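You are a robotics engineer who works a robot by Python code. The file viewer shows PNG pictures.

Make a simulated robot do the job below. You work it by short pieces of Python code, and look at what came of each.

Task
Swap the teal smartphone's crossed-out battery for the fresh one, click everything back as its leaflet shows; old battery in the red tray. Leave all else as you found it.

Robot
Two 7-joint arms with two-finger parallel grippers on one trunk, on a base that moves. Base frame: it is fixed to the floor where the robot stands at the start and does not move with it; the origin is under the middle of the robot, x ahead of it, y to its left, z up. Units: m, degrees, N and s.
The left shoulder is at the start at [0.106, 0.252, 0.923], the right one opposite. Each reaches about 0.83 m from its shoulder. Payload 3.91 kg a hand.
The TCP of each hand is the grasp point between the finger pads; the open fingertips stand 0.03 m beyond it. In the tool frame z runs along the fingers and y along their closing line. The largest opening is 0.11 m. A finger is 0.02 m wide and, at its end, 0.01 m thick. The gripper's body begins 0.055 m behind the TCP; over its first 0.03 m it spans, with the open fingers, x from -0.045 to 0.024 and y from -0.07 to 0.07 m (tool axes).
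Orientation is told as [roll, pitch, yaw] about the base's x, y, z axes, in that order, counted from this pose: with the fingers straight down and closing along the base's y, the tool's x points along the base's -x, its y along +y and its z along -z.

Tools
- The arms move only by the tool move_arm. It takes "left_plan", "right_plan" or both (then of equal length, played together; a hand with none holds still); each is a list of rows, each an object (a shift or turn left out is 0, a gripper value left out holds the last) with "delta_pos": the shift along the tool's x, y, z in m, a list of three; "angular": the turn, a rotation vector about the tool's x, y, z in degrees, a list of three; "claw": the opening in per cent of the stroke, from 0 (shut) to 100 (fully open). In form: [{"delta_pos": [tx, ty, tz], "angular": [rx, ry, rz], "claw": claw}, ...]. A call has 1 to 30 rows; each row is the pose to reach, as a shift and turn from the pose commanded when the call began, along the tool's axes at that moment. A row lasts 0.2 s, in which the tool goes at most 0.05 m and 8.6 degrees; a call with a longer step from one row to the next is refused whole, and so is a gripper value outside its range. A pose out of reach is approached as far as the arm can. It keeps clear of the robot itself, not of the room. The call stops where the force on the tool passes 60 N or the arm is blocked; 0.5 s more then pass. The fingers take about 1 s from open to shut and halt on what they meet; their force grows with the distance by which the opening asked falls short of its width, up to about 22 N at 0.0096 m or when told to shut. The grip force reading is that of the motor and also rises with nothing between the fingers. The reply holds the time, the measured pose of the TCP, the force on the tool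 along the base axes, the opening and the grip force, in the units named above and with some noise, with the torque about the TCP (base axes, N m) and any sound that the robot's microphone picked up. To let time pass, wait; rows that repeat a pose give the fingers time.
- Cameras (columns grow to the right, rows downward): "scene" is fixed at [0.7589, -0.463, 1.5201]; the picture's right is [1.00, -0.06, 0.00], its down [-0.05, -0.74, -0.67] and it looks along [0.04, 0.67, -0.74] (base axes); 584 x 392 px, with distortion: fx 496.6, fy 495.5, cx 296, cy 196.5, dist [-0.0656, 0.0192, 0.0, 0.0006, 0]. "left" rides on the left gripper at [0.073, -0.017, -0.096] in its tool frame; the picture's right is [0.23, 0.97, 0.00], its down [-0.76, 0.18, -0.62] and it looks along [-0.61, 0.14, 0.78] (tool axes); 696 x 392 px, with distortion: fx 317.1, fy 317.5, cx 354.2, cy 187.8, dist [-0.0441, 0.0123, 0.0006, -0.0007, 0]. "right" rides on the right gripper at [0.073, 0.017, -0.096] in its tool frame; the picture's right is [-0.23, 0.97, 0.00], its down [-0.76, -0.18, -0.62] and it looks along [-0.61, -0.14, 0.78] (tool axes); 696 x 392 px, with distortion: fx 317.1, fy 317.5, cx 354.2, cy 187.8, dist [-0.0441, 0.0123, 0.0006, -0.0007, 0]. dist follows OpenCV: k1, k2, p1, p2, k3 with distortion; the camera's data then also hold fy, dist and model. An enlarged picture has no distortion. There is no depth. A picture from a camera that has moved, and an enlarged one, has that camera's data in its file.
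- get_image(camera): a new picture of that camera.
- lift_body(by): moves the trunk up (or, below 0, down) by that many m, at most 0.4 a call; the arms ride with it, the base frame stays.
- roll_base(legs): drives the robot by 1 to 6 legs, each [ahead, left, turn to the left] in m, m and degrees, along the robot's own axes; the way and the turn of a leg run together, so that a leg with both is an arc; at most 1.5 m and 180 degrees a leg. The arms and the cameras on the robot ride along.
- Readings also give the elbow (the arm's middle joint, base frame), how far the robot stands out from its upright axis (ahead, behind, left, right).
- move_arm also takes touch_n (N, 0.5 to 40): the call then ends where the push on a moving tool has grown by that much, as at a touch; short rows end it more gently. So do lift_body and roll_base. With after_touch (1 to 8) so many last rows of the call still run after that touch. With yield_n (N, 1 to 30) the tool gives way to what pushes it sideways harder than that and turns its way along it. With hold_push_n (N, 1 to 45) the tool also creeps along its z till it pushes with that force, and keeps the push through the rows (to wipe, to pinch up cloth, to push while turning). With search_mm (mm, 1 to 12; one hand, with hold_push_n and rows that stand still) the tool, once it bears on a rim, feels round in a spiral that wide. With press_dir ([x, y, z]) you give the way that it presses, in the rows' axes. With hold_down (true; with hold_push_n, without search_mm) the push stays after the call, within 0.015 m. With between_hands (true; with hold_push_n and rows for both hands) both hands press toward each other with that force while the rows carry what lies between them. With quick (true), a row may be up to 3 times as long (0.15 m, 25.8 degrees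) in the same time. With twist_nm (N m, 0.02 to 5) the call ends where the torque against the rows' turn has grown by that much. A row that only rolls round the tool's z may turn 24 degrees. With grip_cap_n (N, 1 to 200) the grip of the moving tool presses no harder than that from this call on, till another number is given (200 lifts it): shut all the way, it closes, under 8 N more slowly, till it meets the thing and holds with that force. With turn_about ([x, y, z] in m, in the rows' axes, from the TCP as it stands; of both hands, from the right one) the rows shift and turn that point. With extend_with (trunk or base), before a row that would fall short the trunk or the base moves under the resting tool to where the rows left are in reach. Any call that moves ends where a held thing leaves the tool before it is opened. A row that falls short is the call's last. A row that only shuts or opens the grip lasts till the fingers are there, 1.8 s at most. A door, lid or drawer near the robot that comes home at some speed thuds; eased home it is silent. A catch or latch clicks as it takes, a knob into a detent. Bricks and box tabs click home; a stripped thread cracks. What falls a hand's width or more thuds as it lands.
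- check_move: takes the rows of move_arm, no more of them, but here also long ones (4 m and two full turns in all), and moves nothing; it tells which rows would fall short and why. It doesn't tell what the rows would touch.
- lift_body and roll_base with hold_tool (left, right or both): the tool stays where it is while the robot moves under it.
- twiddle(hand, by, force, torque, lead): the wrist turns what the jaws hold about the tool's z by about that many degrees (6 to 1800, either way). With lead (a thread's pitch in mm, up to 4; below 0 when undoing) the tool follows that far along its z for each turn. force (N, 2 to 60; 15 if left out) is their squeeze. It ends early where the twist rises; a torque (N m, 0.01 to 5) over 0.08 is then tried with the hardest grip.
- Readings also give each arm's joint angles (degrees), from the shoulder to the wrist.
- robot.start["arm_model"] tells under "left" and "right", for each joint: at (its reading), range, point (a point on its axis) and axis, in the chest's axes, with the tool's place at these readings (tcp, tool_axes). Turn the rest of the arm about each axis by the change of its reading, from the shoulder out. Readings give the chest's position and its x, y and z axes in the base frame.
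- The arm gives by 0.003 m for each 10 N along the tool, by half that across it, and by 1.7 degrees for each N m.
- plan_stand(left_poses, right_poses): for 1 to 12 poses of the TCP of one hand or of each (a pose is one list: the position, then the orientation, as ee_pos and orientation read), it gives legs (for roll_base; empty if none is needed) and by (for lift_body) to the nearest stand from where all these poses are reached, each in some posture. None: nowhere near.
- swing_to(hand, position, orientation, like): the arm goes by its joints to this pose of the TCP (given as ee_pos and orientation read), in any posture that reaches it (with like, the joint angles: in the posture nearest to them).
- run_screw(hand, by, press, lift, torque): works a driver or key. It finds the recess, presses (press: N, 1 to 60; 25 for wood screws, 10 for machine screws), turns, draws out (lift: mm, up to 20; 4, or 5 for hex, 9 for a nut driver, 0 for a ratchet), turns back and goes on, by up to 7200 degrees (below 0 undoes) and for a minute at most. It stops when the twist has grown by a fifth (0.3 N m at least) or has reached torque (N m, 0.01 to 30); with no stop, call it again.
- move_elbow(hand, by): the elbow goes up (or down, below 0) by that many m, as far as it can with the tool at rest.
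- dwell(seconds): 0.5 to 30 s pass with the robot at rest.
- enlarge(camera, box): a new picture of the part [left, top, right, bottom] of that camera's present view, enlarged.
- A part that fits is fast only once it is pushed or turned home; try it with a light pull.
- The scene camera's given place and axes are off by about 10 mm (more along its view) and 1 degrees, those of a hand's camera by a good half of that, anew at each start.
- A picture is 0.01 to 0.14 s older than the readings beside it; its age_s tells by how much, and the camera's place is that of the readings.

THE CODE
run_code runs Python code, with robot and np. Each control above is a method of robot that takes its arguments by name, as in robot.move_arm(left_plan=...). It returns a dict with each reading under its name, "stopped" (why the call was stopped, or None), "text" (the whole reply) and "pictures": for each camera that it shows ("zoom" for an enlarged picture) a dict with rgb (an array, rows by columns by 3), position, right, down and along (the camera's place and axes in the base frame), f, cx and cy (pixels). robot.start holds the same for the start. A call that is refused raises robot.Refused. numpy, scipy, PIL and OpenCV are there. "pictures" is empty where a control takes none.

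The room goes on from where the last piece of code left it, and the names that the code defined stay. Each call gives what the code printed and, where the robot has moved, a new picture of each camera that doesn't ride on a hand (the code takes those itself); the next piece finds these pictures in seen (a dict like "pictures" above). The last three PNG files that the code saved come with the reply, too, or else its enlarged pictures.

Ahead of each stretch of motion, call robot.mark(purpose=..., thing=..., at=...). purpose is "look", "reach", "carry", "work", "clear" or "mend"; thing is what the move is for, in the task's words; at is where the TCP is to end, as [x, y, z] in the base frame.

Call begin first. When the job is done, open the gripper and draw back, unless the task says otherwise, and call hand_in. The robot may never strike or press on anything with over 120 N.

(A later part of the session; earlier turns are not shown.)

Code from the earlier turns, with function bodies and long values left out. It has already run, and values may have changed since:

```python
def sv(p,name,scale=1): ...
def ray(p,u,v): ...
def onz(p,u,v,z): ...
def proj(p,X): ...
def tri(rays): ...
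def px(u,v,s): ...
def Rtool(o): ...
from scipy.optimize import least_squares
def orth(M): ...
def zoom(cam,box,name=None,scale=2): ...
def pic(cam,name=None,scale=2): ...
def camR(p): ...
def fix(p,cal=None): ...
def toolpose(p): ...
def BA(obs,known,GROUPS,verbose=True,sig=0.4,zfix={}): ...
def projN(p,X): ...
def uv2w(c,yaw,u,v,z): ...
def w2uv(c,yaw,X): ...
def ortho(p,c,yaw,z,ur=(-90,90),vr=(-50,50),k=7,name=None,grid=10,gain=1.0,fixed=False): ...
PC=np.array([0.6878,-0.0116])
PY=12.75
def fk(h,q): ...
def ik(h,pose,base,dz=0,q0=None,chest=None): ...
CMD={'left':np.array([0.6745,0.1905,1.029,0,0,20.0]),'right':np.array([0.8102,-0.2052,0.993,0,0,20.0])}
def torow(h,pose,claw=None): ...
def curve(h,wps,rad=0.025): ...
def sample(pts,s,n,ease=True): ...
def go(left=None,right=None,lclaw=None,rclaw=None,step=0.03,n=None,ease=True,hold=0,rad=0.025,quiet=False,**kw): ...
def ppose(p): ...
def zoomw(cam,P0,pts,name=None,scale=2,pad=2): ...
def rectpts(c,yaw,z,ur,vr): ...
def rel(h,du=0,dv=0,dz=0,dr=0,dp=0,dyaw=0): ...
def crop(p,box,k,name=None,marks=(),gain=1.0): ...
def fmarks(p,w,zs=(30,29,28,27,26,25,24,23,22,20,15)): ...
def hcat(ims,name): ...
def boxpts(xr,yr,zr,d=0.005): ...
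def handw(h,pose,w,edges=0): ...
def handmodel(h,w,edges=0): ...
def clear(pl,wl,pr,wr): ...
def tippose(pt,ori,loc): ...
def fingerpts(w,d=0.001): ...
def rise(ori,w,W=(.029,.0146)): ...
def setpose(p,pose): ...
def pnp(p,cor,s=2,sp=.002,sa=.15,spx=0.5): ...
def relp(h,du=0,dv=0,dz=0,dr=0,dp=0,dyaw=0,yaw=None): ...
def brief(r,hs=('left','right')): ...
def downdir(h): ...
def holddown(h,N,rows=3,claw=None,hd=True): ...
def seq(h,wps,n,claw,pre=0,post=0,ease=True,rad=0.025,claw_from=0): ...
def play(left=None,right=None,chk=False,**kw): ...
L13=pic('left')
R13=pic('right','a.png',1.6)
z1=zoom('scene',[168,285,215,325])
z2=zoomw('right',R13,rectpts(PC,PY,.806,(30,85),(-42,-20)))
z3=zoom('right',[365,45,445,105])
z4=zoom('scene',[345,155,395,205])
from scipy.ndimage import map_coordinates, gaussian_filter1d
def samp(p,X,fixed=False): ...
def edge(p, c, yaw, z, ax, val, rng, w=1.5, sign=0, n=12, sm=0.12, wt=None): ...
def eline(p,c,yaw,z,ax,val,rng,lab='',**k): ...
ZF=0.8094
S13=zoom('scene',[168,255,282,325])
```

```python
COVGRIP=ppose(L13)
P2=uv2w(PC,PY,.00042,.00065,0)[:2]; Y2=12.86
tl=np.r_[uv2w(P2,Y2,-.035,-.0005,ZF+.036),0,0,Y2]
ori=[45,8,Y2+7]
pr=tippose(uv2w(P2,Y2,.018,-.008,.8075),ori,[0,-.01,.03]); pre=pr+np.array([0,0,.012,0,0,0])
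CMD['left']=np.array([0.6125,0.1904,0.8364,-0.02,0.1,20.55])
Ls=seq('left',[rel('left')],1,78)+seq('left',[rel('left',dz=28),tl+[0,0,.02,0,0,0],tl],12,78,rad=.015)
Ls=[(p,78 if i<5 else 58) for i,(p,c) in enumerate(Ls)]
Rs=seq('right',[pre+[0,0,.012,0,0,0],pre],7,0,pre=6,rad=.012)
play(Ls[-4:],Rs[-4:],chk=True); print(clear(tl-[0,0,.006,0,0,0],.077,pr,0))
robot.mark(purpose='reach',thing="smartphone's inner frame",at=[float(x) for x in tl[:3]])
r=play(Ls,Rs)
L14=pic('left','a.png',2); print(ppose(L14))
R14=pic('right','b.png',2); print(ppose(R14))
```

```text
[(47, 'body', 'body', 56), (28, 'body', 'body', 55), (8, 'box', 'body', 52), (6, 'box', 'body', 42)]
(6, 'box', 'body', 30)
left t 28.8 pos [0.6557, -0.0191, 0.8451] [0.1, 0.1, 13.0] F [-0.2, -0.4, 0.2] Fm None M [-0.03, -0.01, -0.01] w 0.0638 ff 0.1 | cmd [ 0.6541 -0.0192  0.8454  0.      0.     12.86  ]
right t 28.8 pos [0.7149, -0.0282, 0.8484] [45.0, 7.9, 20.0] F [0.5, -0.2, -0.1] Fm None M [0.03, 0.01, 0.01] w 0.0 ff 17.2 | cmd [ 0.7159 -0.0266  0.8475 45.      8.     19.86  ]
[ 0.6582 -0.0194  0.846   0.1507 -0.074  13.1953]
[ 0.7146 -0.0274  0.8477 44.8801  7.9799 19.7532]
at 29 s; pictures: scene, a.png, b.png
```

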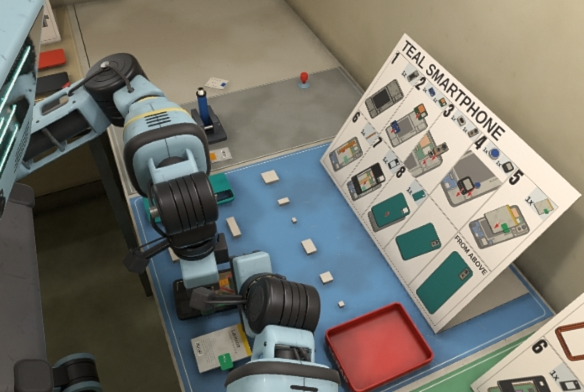

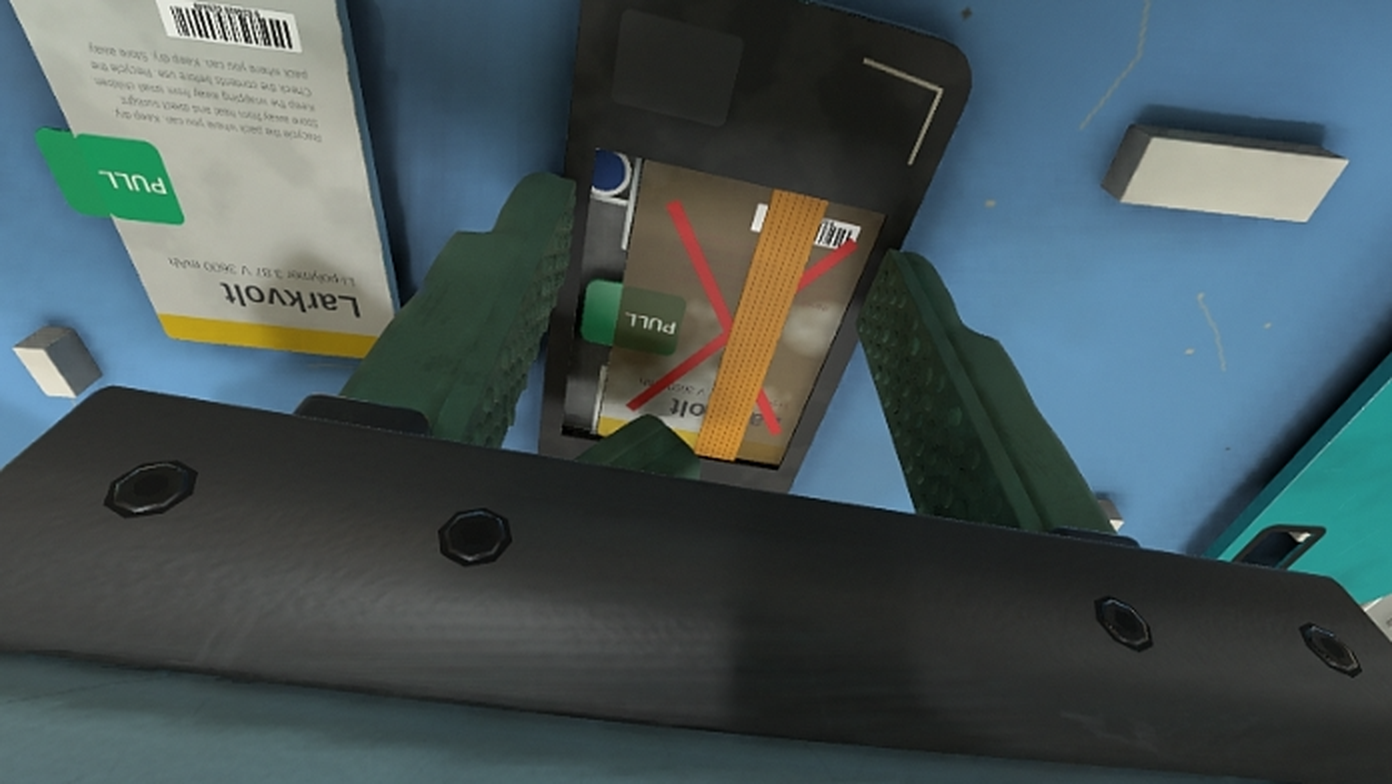

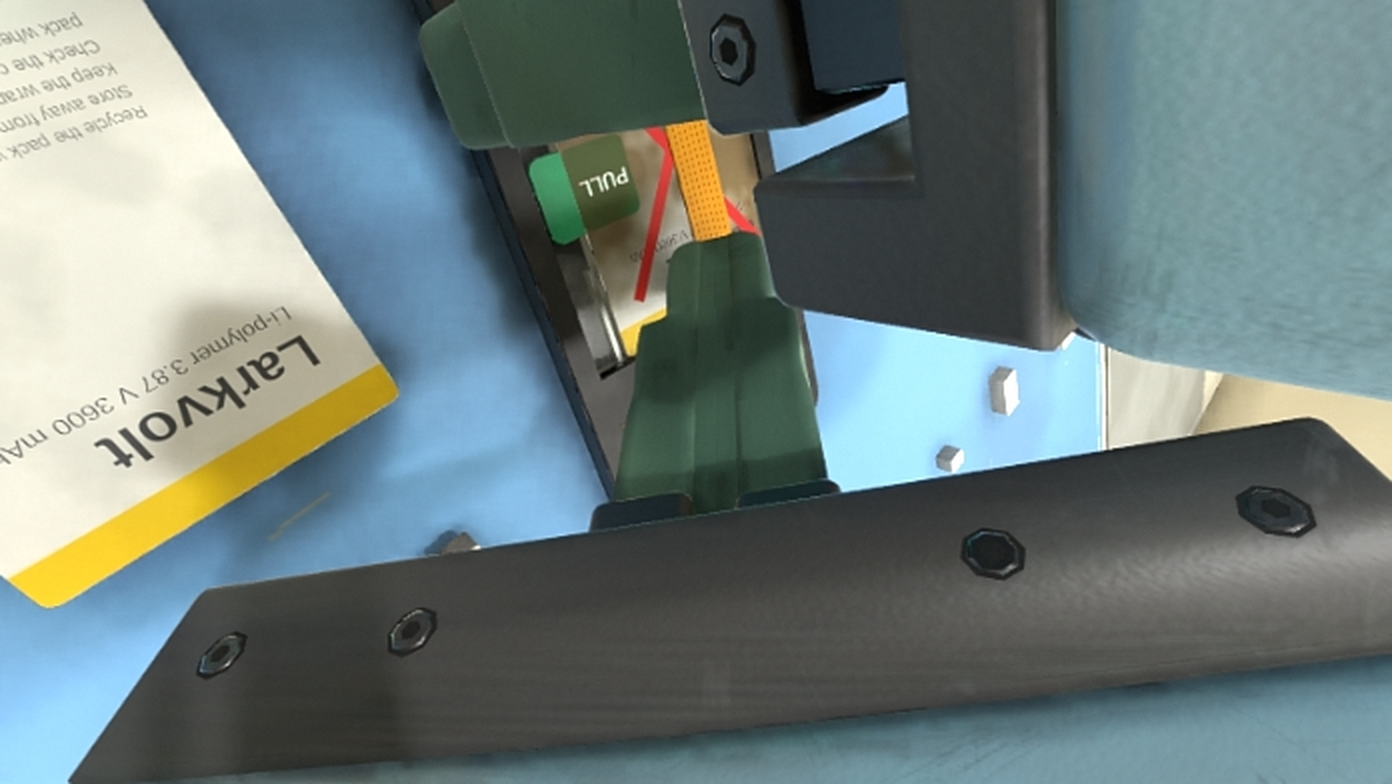

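```python
def efit(ps,c,yaw,model,pose0=None,w=2.5,sa=0.08,it=3,verbose=True,ori=None):
    # model: (ax,val,range,z,opts); gives the tool pose in the map for the pictures ps (same instant)
    if isinstance(ps,dict): ps=[ps]
    p0=ppose(ps[0]); pose=p0.copy() if pose0 is None else np.array(pose0,float)
    if ori is not None: p0[3:]=ori
    for k in range(it):
        D=[]
        for p in ps:
            q=setpose(p,pose); fq=fix(q); R=Rtool(pose[3:])
            for j,(ax,val,rng,z,op) in enumerate(model):
                o=edge(q,c,yaw,z,ax,val,rng,w=(w,max(.8,w/3),0.5,0.5)[k],**op)
                if len(o)==0: continue
                X=uv2w(c,yaw,o[:,0]/1000,o[:,1]/1000,z)
                D.append((j,(fq['position']-pose[:3])@R,(X-fq['position'])@R))
        def res(x):
            R=Rtool(x[3:]); out=[]
            for j,o,d in D:
                ax,val,rng,z,op=model[j]; O=R@o+x[:3]; dd=d@R.T; X=O+dd*((z-O[2])/dd[:,2])[:,None]
                out.append(w2uv(c,yaw,X)[:,1 if ax=='v' else 0]*1000-val)
            return out
        f=lambda x:np.concatenate([np.concatenate(res(x))/0.1,(x[:3]-p0[:3])/.003,(x[3:5]-p0[3:5])/sa*3,[(x[5]-p0[5])/1]])
        pose=least_squares(lambda x:(lambda r:np.r_[np.sign(r[:-6])*np.sqrt(np.log1p(r[:-6]**2)) if k else r[:-6]/(1+r[:-6]**2/4)**.25,r[-6:]])(f(x)),pose,x_scale=[.001]*3+[.1]*3).x
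    if verbose:
        print(' res',[(j,round(float(np.median(r)),2),round(float(r.std()),2)) for (j,_,_),r in zip(D,res(pose))])
        print(' pose',pose,'d',((pose-p0)[:3]*1000).round(2),(pose-p0)[3:].round(2))
    return pose
def tipsuv(pose,c,yaw,w,z):
    R=Rtool(pose[3:]); P=np.array([pose[:3]+R@np.array([0,s*w/2,.03]) for s in (-1,0,1)])
    print(' tips uv',(w2uv(c,yaw,P)*1000).round(2).tolist(),'h',((P[:,2]-z)*1000).round(2),'rp',pose[3:5].round(2),'dyaw',round(pose[5]-yaw,2))
L14z=zoom('left',[255,0,500,235])
FRM=[('v',-36.7,(-70,-55),ZF,{}),('v',36.6,(-70,-50),ZF,{}),('v',36.6,(-10,30),ZF,{}),('v',-36.7,(8,32),ZF,{}),('u',-46.9,(-20,28),ZF,{}),('u',-80.85,(10,26),ZF,{})]
p14=efit(L14z,P2,Y2,FRM,w=3.5); tipsuv(p14,P2,Y2,.073,ZF)
ortho(setpose(L14z,p14),P2,Y2,ZF,ur=(-90,45),vr=(-45,45),k=9,name='a.png',gain=1.8)
```

```text
res [(0, 0.07, 0.03), (1, -0.05, 0.01), (2, 0.02, 0.01), (3, -0.05, 0.07), (4, 0.07, 0.02), (5, -0.06, 0.01)]
 pose [ 0.6567 -0.019   0.8456  0.1545 -0.0563 13.095 ] d [-1.48  0.38 -0.39] [ 0.    0.02 -0.1 ]
 tips uv [[-32.23, -37.33], [-32.38, -0.83], [-32.53, 35.67]] h [6.15 6.25 6.34] rp [ 0.15 -0.06] dyaw 0.23
at 29 s; pictures: a.png
```

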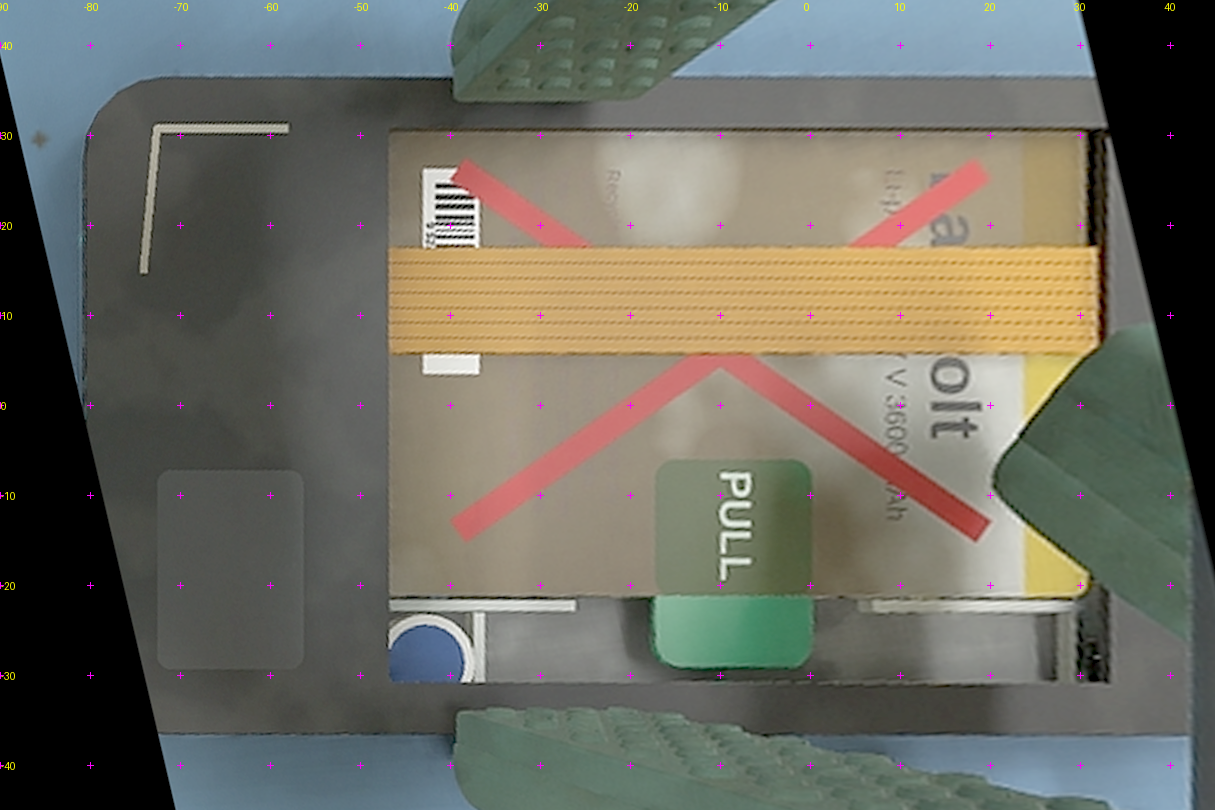

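```python
def brief(r,hs=('left','right')):
    for h in hs:
        print(h,'t',r.get('time'),'pos',r[h+'_ee_pos'],r[h+'_orientation'],'F',r[h+'_contact_force'],'Fm',r.get(h+'_mean force'),'M',r[h+'_moment'],'w',r[h+'_width'],'ff',r[h+'_finger_force'],'| cmd',CMD[h])
    ex=[l[:110] for l in r['text'].split('\n') if not l.startswith(('left_','right_','time','trunk','robot x','stands','chest','left joints','right joints'))]
    if ex: print('  >>',ex)
CMD['left']=p14.copy()
a=relp('left',du=-10,dv=0.8,dz=-3.5,dr=-.15,dp=.05,dyaw=-.2)
Ls=seq('left',[a],3,58)+[(a-[0,0,.0008*k,0,0,0],58) for k in range(1,8)]
r=play(Ls,touch_n=2)
L15z=zoom('left',[255,0,500,235])
FRM=[('v',-36.7,(-70,-60),ZF,{}),('v',36.6,(-70,-58),ZF,{}),('v',36.6,(-20,25),ZF,{}),('v',-36.7,(-5,30),ZF,{}),('u',-46.9,(-20,28),ZF,{}),('u',-80.85,(-24,26),ZF,{})]
p15=efit(L15z,P2,Y2,FRM,w=3.5); tipsuv(p15,P2,Y2,.073,ZF)
ortho(setpose(L15z,p15),P2,Y2,ZF,ur=(-90,45),vr=(-45,45),k=9,name='a.png',gain=1.8)
R15z=zoom('right',[180,0,300,80]); crop(R15z,(0,0,696,390),2,'b.png',gain=2)
```

```text
left t 30.8 pos [0.6455, -0.0194, 0.841] [-0.3, 0.2, 12.6] F [-0.4, 0.6, 0.7] Fm None M [0.0, -0.02, -0.04] w 0.0638 ff 0.0 | cmd [ 0.6455 -0.0194  0.841  -0.3     0.2    12.6   ]
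right t 30.8 pos [0.715, -0.0282, 0.8485] [45.0, 7.9, 20.0] F [-0.2, 0.1, -0.4] Fm None M [-0.03, 0.0, -0.02] w 0.0 ff 17.2 | cmd [ 0.7159 -0.0266  0.8475 45.      8.     19.86  ]
  >> ['stopped in row 7 (left hand): the force on the tool changed by as much as was asked; the commanded pose now li']
 res [(0, 0.05, 0.03), (1, -0.06, 0.02), (2, 0.04, 0.01), (3, -0.02, 0.1), (4, 0.25, 0.02), (5, -0.04, 0.0)]
 pose [ 0.646  -0.0199  0.8414 -0.2513 -0.0039 12.634 ] d [0.76 2.16 0.29] [0.   0.02 0.02]
 tips uv [[-43.15, -36.12], [-43.01, 0.38], [-42.86, 36.88]] h [2.21 2.04 1.88] rp [-0.25 -0.  ] dyaw -0.23
at 31 s; pictures: scene, a.png, b.png
```

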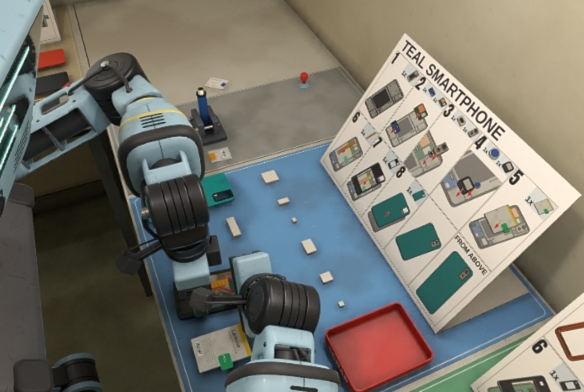

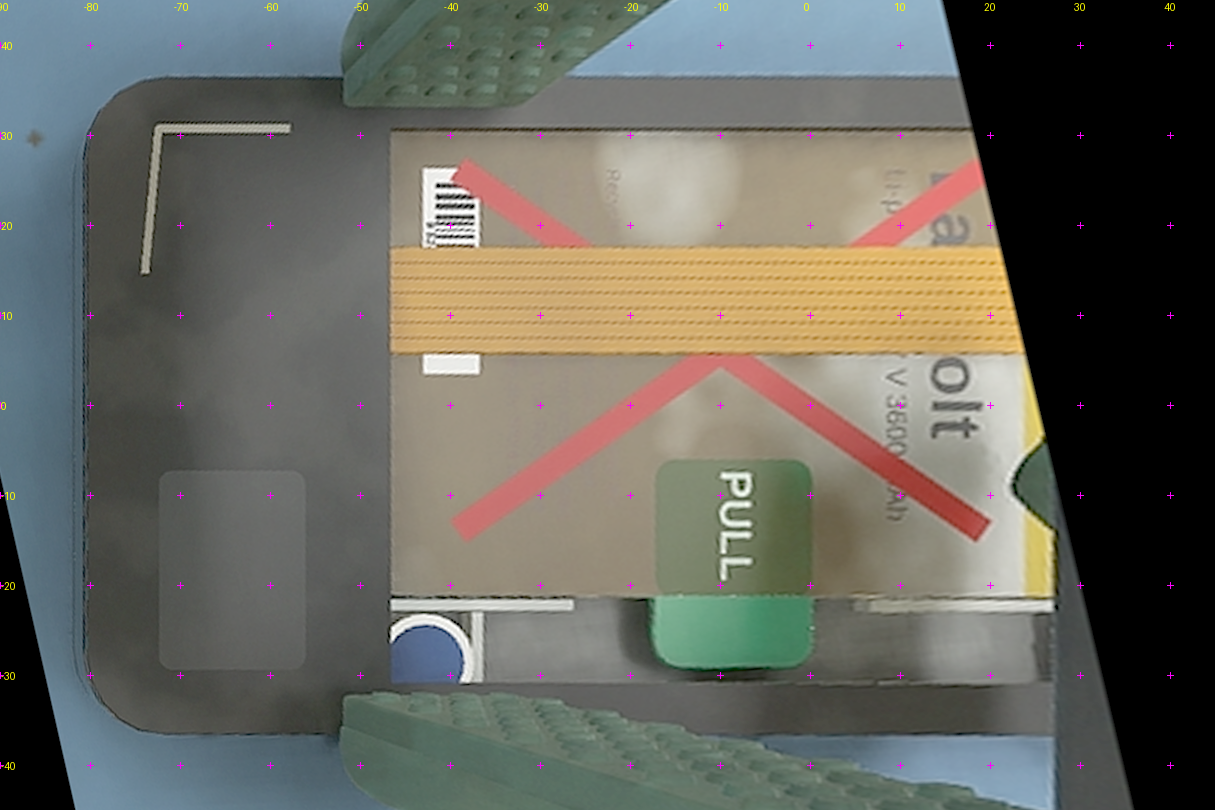

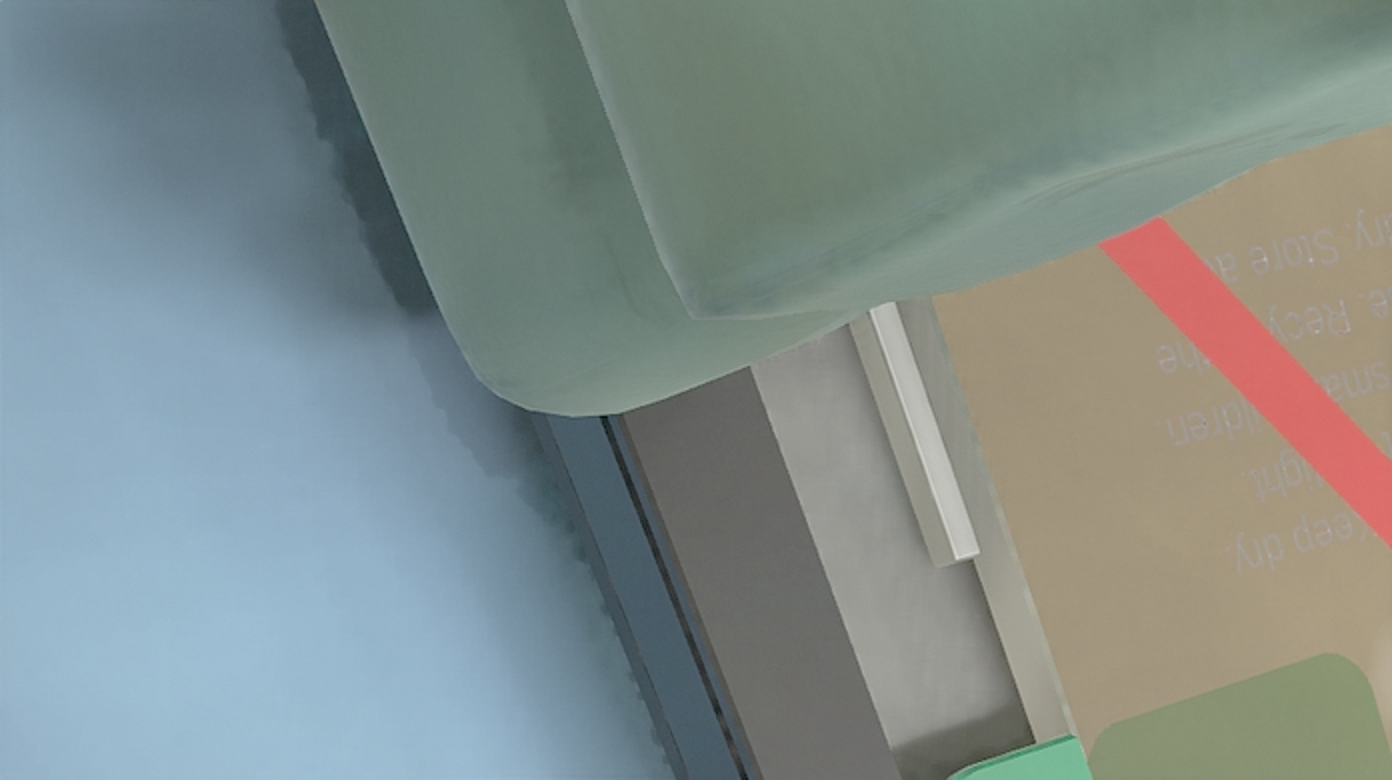

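```python
CMD['left']=p15.copy()
r=play(seq('left',[relp('left',dv=-0.3,dz=-1.5,dr=.2,dyaw=.2)],1,58,post=2))
L16z=zoom('left',[255,0,500,235])
FRM=[('v',-36.7,(-70,-60),ZF,{}),('v',36.6,(-70,-58),ZF,{}),('v',36.6,(-20,15),ZF,{}),('v',-36.7,(5,26),ZF,{}),('u',-46.9,(-20,28),ZF,{})]
p16=efit(L16z,P2,Y2,FRM,pose0=p15,w=1.5); tipsuv(p16,P2,Y2,.073,ZF)
p15=efit(L15z,P2,Y2,FRM,pose0=p15,w=1.5); tipsuv(p15,P2,Y2,.073,ZF)
R16z=zoom('right',[180,0,300,80]); crop(R16z,(0,0,696,390),2,'b.png',gain=2)
L16f=zoom('left',[410,105,490,175]); crop(L16f,(0,0,696,390),2,'a.png',gain=2)
```

```text
left t 31.4 pos [0.6455, -0.0194, 0.8407] [0.1, 0.0, 12.9] F [0.5, -0.2, 2.6] Fm [-0.34, 0.4, 3.59] M [0.04, 0.02, 0.02] w 0.0637 ff 0.1 | cmd [ 0.6461 -0.0202  0.8399 -0.0513 -0.0039 12.834 ]
right t 31.4 pos [0.7149, -0.0281, 0.8485] [45.0, 7.9, 20.0] F [-0.1, 0.4, 0.3] Fm [-0.1, 0.01, -0.29] M [-0.01, -0.02, 0.04] w 0.0 ff 17.5 | cmd [ 0.7159 -0.0266  0.8475 45.      8.     19.86  ]
 res [(0, 0.01, 0.03), (1, -0.03, 0.02), (2, 0.02, 0.01), (3, -0.03, 0.07), (4, -0.01, 0.02)]
 pose [ 0.6458 -0.02    0.8413 -0.0446 -0.0806 12.9604] d [ 0.64 -0.14 -0.51] [ 0.    0.01 -0.15]
 tips uv [[-43.18, -36.02], [-43.25, 0.48], [-43.31, 36.98]] h [1.92 1.89 1.86] rp [-0.04 -0.08] dyaw 0.1
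 res [(0, 0.04, 0.03), (1, -0.04, 0.02), (2, 0.05, 0.02), (3, -0.03, 0.05), (4, -0.0, 0.02)]
 pose [ 0.6457 -0.02    0.8415 -0.2505 -0.0029 12.6283] d [0.49 2.1  0.32] [0.   0.02 0.01]
 tips uv [[-43.44, -36.12], [-43.29, 0.38], [-43.15, 36.88]] h [2.23 2.07 1.91] rp [-0.25 -0.  ] dyaw -0.23
at 31 s; pictures: scene, b.png, a.png
```

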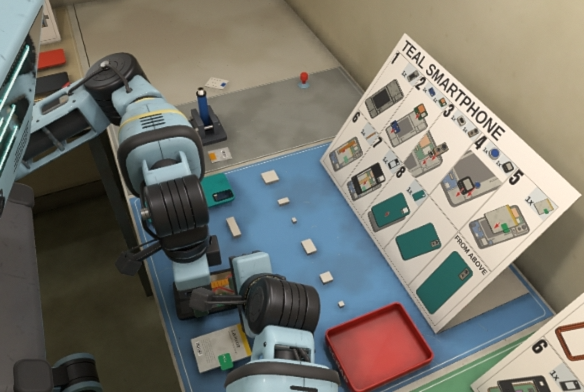

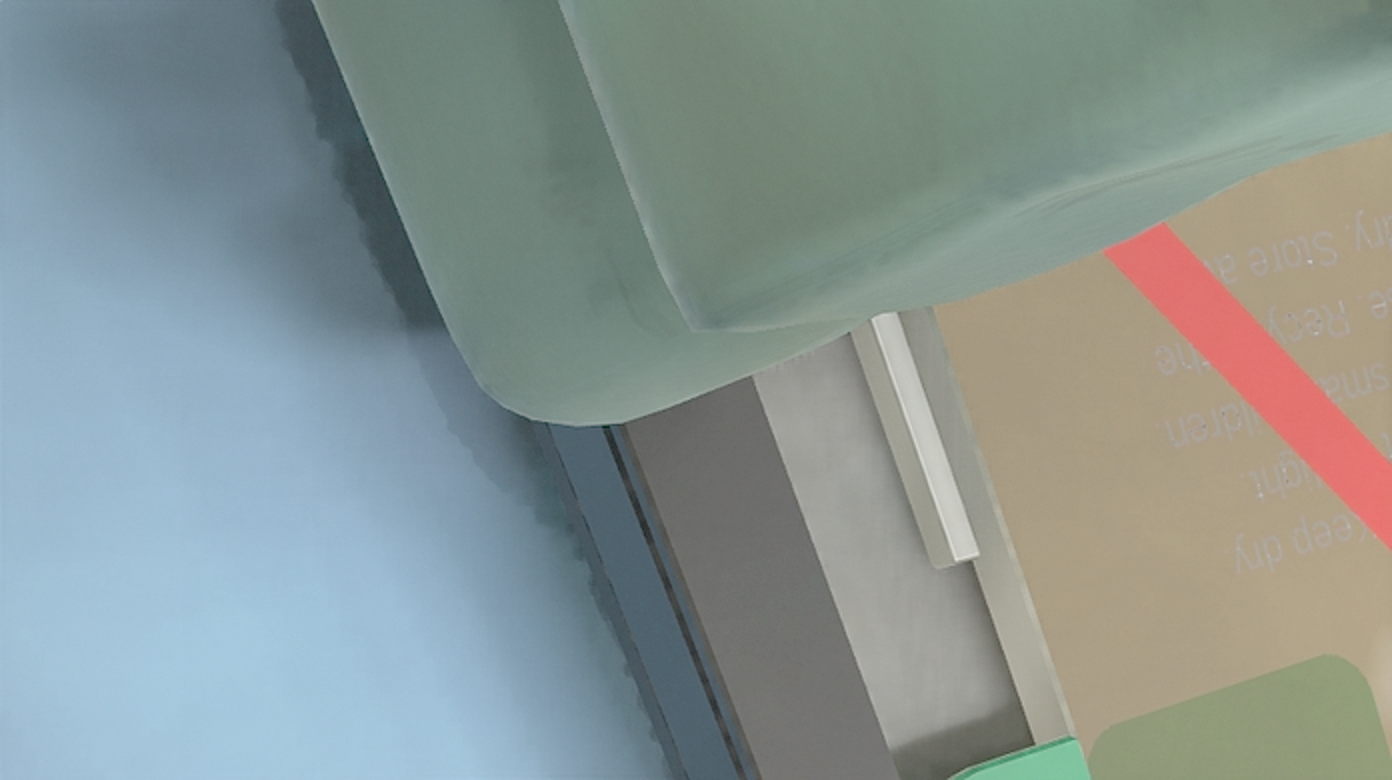

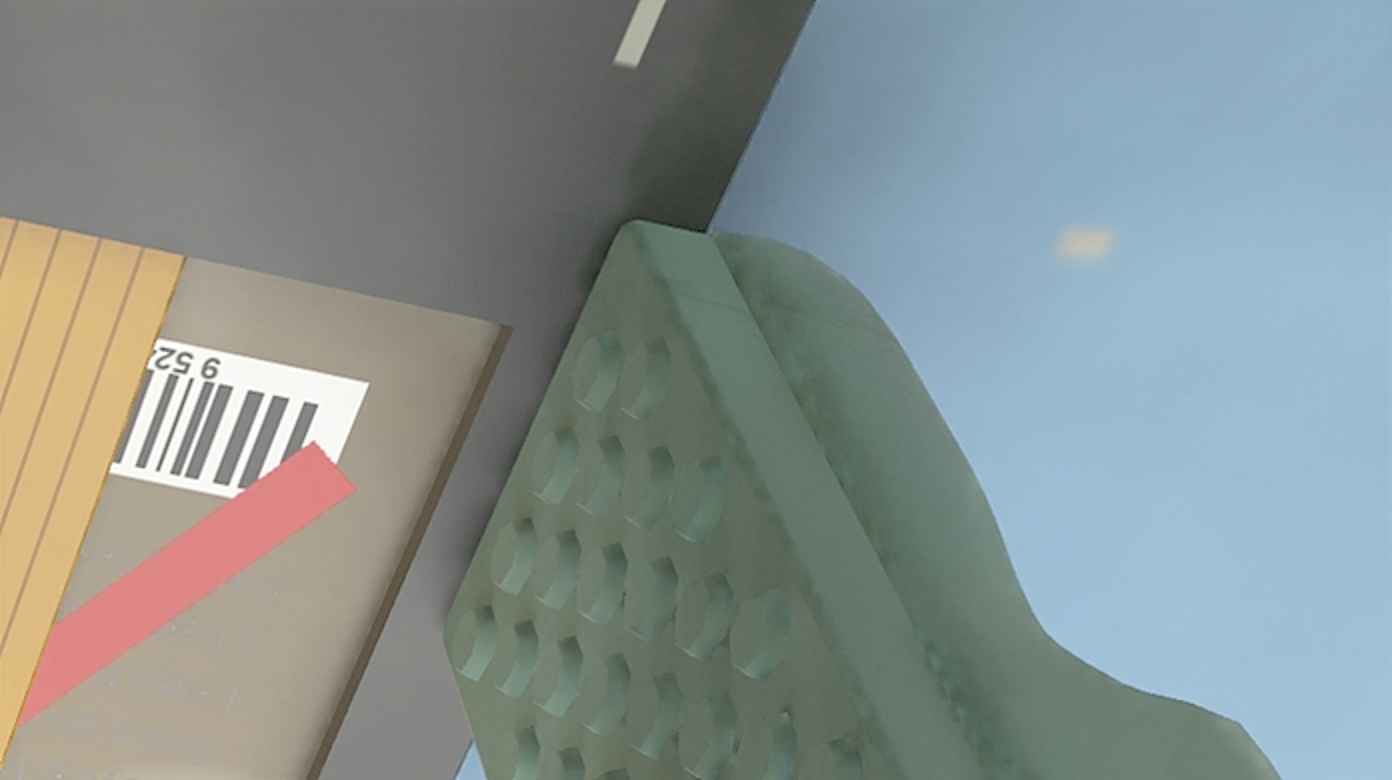

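```python
H0=1.89
robot.mark(purpose='work',thing="hold the smartphone's body down",at=[0.716,-0.028,0.837])
a=relp('right',du=2,dz=-7)
r=play(right=seq('right',[a],2,0)+[(a-[0,0,.001*k,0,0,0],0) for k in range(1,9)],touch_n=3)
RT=CMD['right'].copy()
r=holddown('right',14)
robot.mark(purpose='reach',thing="smartphone's inner frame",at=[0.646,-0.020,0.8407])
r=play(seq('left',[relp('left',dv=-0.1,dz=0.7)],1,70,post=1))
L17z=zoom('left',[255,0,500,235])
p17=efit(L17z,P2,Y2,FRM,pose0=p16,w=1.5); tipsuv(p17,P2,Y2,.073,ZF+H0/1000)
R17z=zoom('right',[180,0,300,80]); crop(R17z,(0,0,696,390),2,'b.png',gain=2)
L17f=zoom('left',[410,105,490,175]); crop(L17f,(0,0,696,390),2,'a.png',gain=2)
```

```text
left t 33.6 pos [0.6455, -0.0194, 0.8408] [0.1, 0.0, 12.9] F [-0.3, 0.0, 0.3] Fm None M [0.01, -0.02, 0.04] w 0.064 ff 0.0 | cmd [ 0.6461 -0.0202  0.8399 -0.0513 -0.0039 12.834 ]
right t 33.6 pos [0.7171, -0.0277, 0.8377] [45.0, 7.9, 20.0] F [1.1, -0.7, 0.6] Fm None M [0.0, -0.01, 0.03] w 0.0 ff 17.9 | cmd [ 0.7171 -0.0277  0.8377 45.      7.9    20.    ]
  >> ['stopped in row 9 (right hand): the force on the tool changed by as much as was asked; the commanded pose now l']
left t 34.5 pos [0.6449, -0.0203, 0.8405] [0.1, 0.0, 12.9] F [-0.6, -0.9, 0.4] Fm [-0.05, 0.43, -0.05] M [0.02, 0.0, -0.01] w 0.064 ff 0.1 | cmd [ 0.6461 -0.0202  0.8399 -0.0513 -0.0039 12.834 ]
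right t 34.5 pos [0.7171, -0.0281, 0.8372] [45.6, 7.4, 20.1] F [0.0, -0.7, 14.5] Fm [-0.2, -0.58, 10.03] M [0.22, -0.01, 0.04] w 0.0 ff 17.0 | cmd [ 0.7171 -0.0277  0.8377 45.      7.9    20.    ]
left t 35.2 pos [0.6453, -0.0206, 0.8408] [0.1, -0.1, 12.9] F [-1.0, 0.3, 0.4] Fm None M [-0.01, 0.05, 0.03] w 0.0768 ff 0.0 | cmd [ 0.6461 -0.0203  0.8406 -0.0513 -0.0039 12.834 ]
right t 35.2 pos [0.7171, -0.028, 0.8372] [45.6, 7.4, 20.1] F [-1.0, -0.6, 12.7] Fm None M [0.21, 0.01, -0.01] w 0.0 ff 16.9 | cmd [ 0.7171 -0.0277  0.8377 45.      7.9    20.    ]
 res [(0, 0.01, 0.02), (1, -0.01, 0.02), (2, 0.01, 0.02), (3, -0.02, 0.03), (4, -0.0, 0.03)]
 pose [ 0.6454 -0.0206  0.8417  0.0368 -0.1644 12.9442] d [-0.71  0.15 -0.99] [ 0.    0.01 -0.1 ]
 tips uv [[-43.59, -36.51], [-43.64, -0.01], [-43.7, 36.49]] h [0.42 0.45 0.47] rp [ 0.04 -0.16] dyaw 0.08
at 35 s; pictures: scene, b.png, a.png
```

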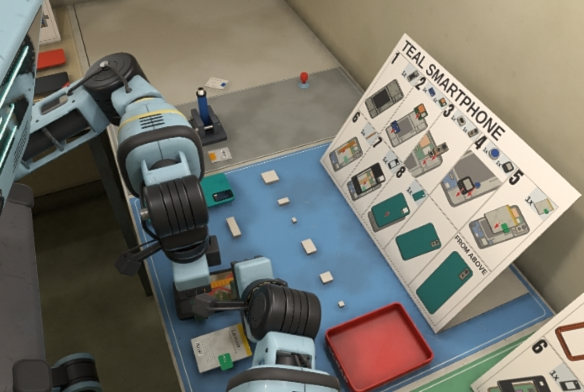

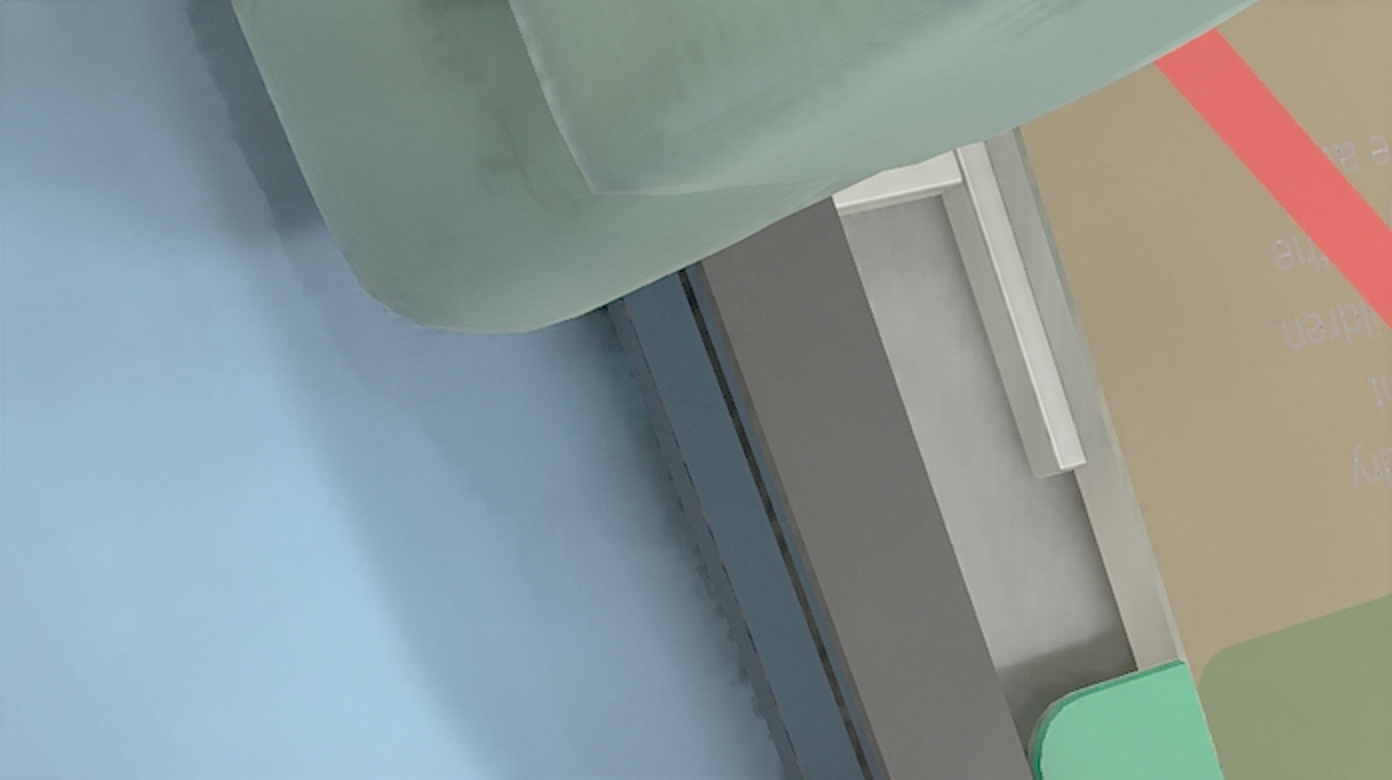

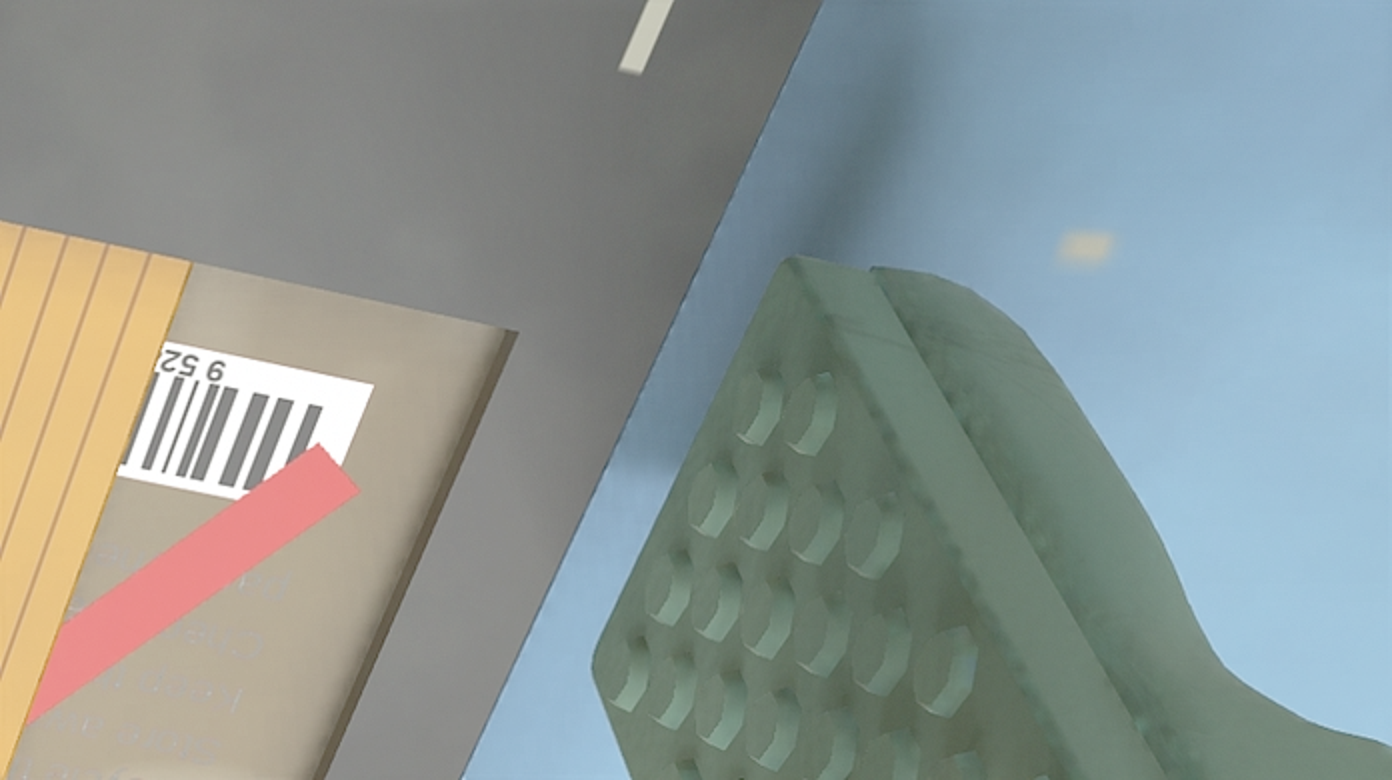

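```python
r=play(seq('left',[relp('left',dz=-1.05,dp=0.05)],1,70))
L18z=zoom('left',[255,0,500,235])
p18=efit(L18z,P2,Y2,FRM,pose0=p17-[0,0,.001,0,0,0],w=1.5); tipsuv(p18,P2,Y2,.073,ZF+H0/1000)
```

```text
left t 35.7 pos [0.6447, -0.0198, 0.8402] [0.1, -0.1, 12.9] F [-1.3, -0.1, 0.2] Fm None M [-0.01, -0.03, 0.02] w 0.0768 ff 0.1 | cmd [ 0.6461 -0.0203  0.8396 -0.0513  0.0461 12.834 ]
right t 35.7 pos [0.7171, -0.028, 0.8372] [45.6, 7.4, 20.1] F [0.2, -0.6, 13.3] Fm None M [0.23, -0.01, 0.01] w 0.0 ff 17.6 | cmd [ 0.7171 -0.0277  0.8377 45.      7.9    20.    ]
 res [(0, -0.0, 0.02), (1, 0.0, 0.03), (2, 0.0, 0.02), (3, -0.0, 0.03), (4, 0.01, 0.03)]
 pose [ 0.6449 -0.0199  0.8412 -0.0065 -0.1247 12.929 ] d [0.59 0.5  0.66] [ 0.   -0.   -0.11]
 tips uv [[-43.99, -35.67], [-44.04, 0.83], [-44.08, 37.33]] h [-0.07 -0.08 -0.08] rp [-0.01 -0.12] dyaw 0.07
at 36 s; pictures: scene, 125_zoom.png
```

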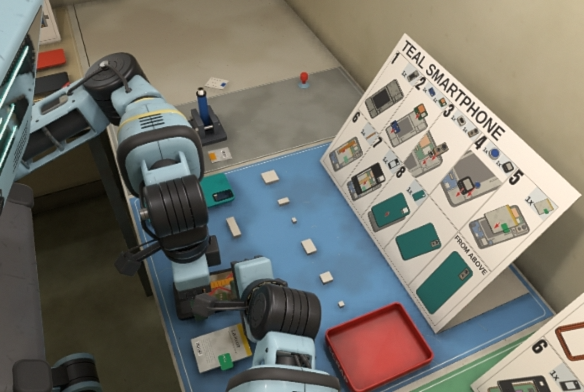

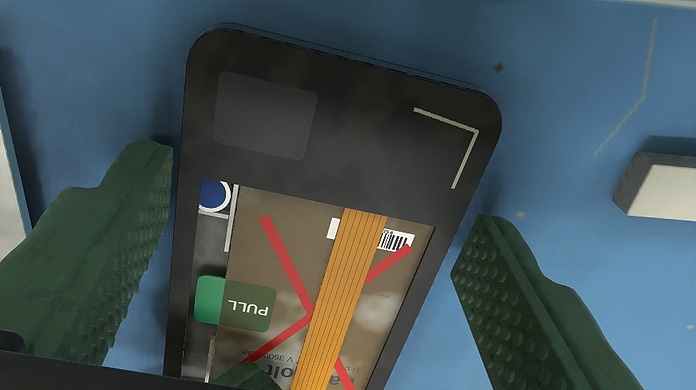

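```python
r=play(seq('left',[relp('left',dz=-0.6,dv=-0.6)],1,70))
L19z=zoom('left',[255,0,500,235])
p19=efit(L19z,P2,Y2,FRM,pose0=p18,w=1.5); tipsuv(p19,P2,Y2,.073,ZF+H0/1000)
```

```text
left t 36.2 pos [0.6441, -0.021, 0.8395] [0.1, -0.1, 12.9] F [0.8, 0.0, 0.4] Fm None M [-0.03, 0.02, 0.0] w 0.0768 ff 0.0 | cmd [ 0.6462 -0.0209  0.839  -0.0513  0.0461 12.834 ]
right t 36.2 pos [0.7171, -0.028, 0.8372] [45.6, 7.4, 20.1] F [0.3, -0.5, 14.3] Fm None M [0.2, 0.02, 0.0] w 0.0 ff 17.2 | cmd [ 0.7171 -0.0277  0.8377 45.      7.9    20.    ]
 res [(0, 0.0, 0.02), (1, -0.01, 0.03), (2, -0.0, 0.01), (3, 0.0, 0.04), (4, -0.0, 0.02)]
 pose [ 0.6453 -0.0213  0.8404  0.0951 -0.1179 12.9265] d [-0.02  0.18  0.04] [ 0.    0.   -0.17]
 tips uv [[-43.91, -37.06], [-43.95, -0.56], [-44.0, 35.94]] h [-0.94 -0.87 -0.81] rp [ 0.1  -0.12] dyaw 0.07
at 36 s; pictures: scene, 128_zoom.png
```

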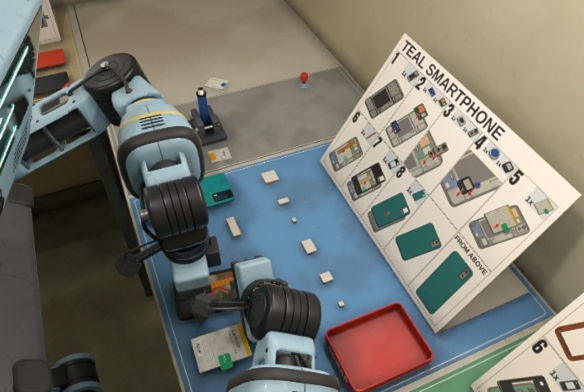

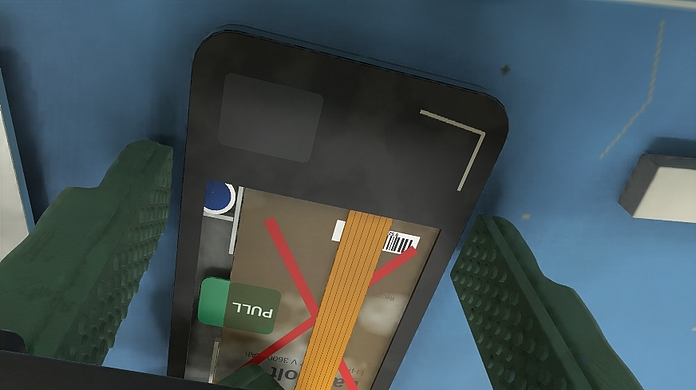

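```python
R19z=zoom('right',[215,45,295,105]); print(R19z['f'])
import sys
for nm,p,ur in (('R19',R19z,(-22,-8)),('z3',z3,(52,68))):
    q=fix(p); cv_=w2uv(P2,Y2,q['position'])*1000; t=(-36.6-cv_[1])/((q['position'][2]-ZF)*1000); print(nm,'tan',t)
    v=np.arange(-46,-28,0.02); U,V=np.meshgrid(np.linspace(*ur,60),v,indexing='ij')
    I,ok=samp(p,uv2w(P2,Y2,U/1000,V/1000,ZF)); I=I.mean(0); G=np.linalg.norm(gaussian_filter1d(I,1.5,axis=0,order=1),axis=1)
    from scipy.signal import find_peaks
    k,_=find_peaks(G,height=0.25); print([(round(v[i],2),round(G[i],1)) for i in k])
ortho(R19z,P2,Y2,ZF,ur=(-30,-5),vr=(-44,-26),k=45,grid=1,name='a.png',gain=2.4)
```

```text
1995.2
R19 tan 0.4417192493849482
[(np.float64(-45.86), np.float64(0.3)), (np.float64(-45.72), np.float64(0.3)), (np.float64(-45.58), np.float64(0.3)), (np.float64(-45.42), np.float64(0.6)), (np.float64(-45.32), np.float64(0.3)), (np.float64(-45.18), np.float64(0.3)), (np.float64(-45.1), np.float64(0.3)), (np.float64(-45.0), np.float64(0.3)), (np.float64(-44.74), np.float64(0.5)), (np.float64(-44.44), np.float64(0.3)), (np.float64(-44.04), np.float64(0.7)), (np.float64(-43.36), np.float64(0.8)), (np.float64(-42.64), np.float64(0.6)), (np.float64(-41.96), np.float64(0.6)), (np.float64(-41.26), np.float64(0.5)), (np.float64(-40.78), np.float64(0.3)), (np.float64(-40.66), np.float64(0.3)), (np.float64(-40.58), np.float64(0.4)), (np.float64(-40.4), np.float64(0.3)), (np.float64(-40.24), np.float64(0.5)), (np.float64(-40.12), np.float64(0.5)), (np.float64(-39.68), np.float64(0.5)), (np.float64(-39.54), np.float64(0.6)), (np.float64(-39.38), np.float64(0.5)), (np.float64(-39.24), np.float64(0.4)), (np.float64(-39.04), np.float64(0.6)), (np.float64(-38.9), np.float64(0.6)), (np.float64(-38.76), np.float64(0.4)), (np.float64(-38.66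), np.float64(0.5)), (np.float64(-38.56), np.float64(0.5)), (np.float64(-38.36), np.float64(0.7)), (np.float64(-38.24), np.float64(0.6)), (np.float64(-38.02), np.float64(0.5)), (np.float64(-37.5), np.float64(2.0)), (np.float64(-37.32), np.float64(2.5)), (np.float64(-36.76), np.float64(0.6)), (np.float64(-36.64), np.float64(2.7)), (np.float64(-36.38), np.float64(0.3)), (np.float64(-35.72), np.float64(0.3)), (np.float64(-34.42), np.float64(5.6)), (np.float64(-34.22), np.float64(0.9)), (np.float64(-34.1), np.float64(5.8)), (np.float64(-33.74), np.float64(1.3)), (np.float64(-33.56), np.float64(0.4)), (np.float64(-33.42), np.float64(7.7)), (np.float64(-33.3), np.float64(0.3))]
z3 tan 1.1007677840798307
[(np.float64(-45.86), np.float64(0.3)), (np.float64(-45.44), np.float64(0.3)), (np.float64(-45.26), np.float64(0.3)), (np.float64(-45.08), np.float64(0.4)), (np.float64(-44.02), np.float64(6.3)), (np.float64(-42.38), np.float64(0.4)), (np.float64(-42.14), np.float64(4.1)), (np.float64(-41.9), np.float64(3.2)), (np.float64(-41.68), np.float64(0.3)), (np.float64(-36.48), np.float64(1.4)), (np.float64(-36.1), np.float64(1.5)), (np.float64(-35.88), np.float64(0.4)), (np.float64(-35.44), np.float64(0.4)), (np.float64(-35.18), np.float64(4.8)), (np.float64(-34.92), np.float64(0.5)), (np.float64(-34.72), np.float64(0.4)), (np.float64(-28.34), np.float64(1.6)), (np.float64(-28.08), np.float64(16.2))]
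at 36 s; pictures: a.png
```

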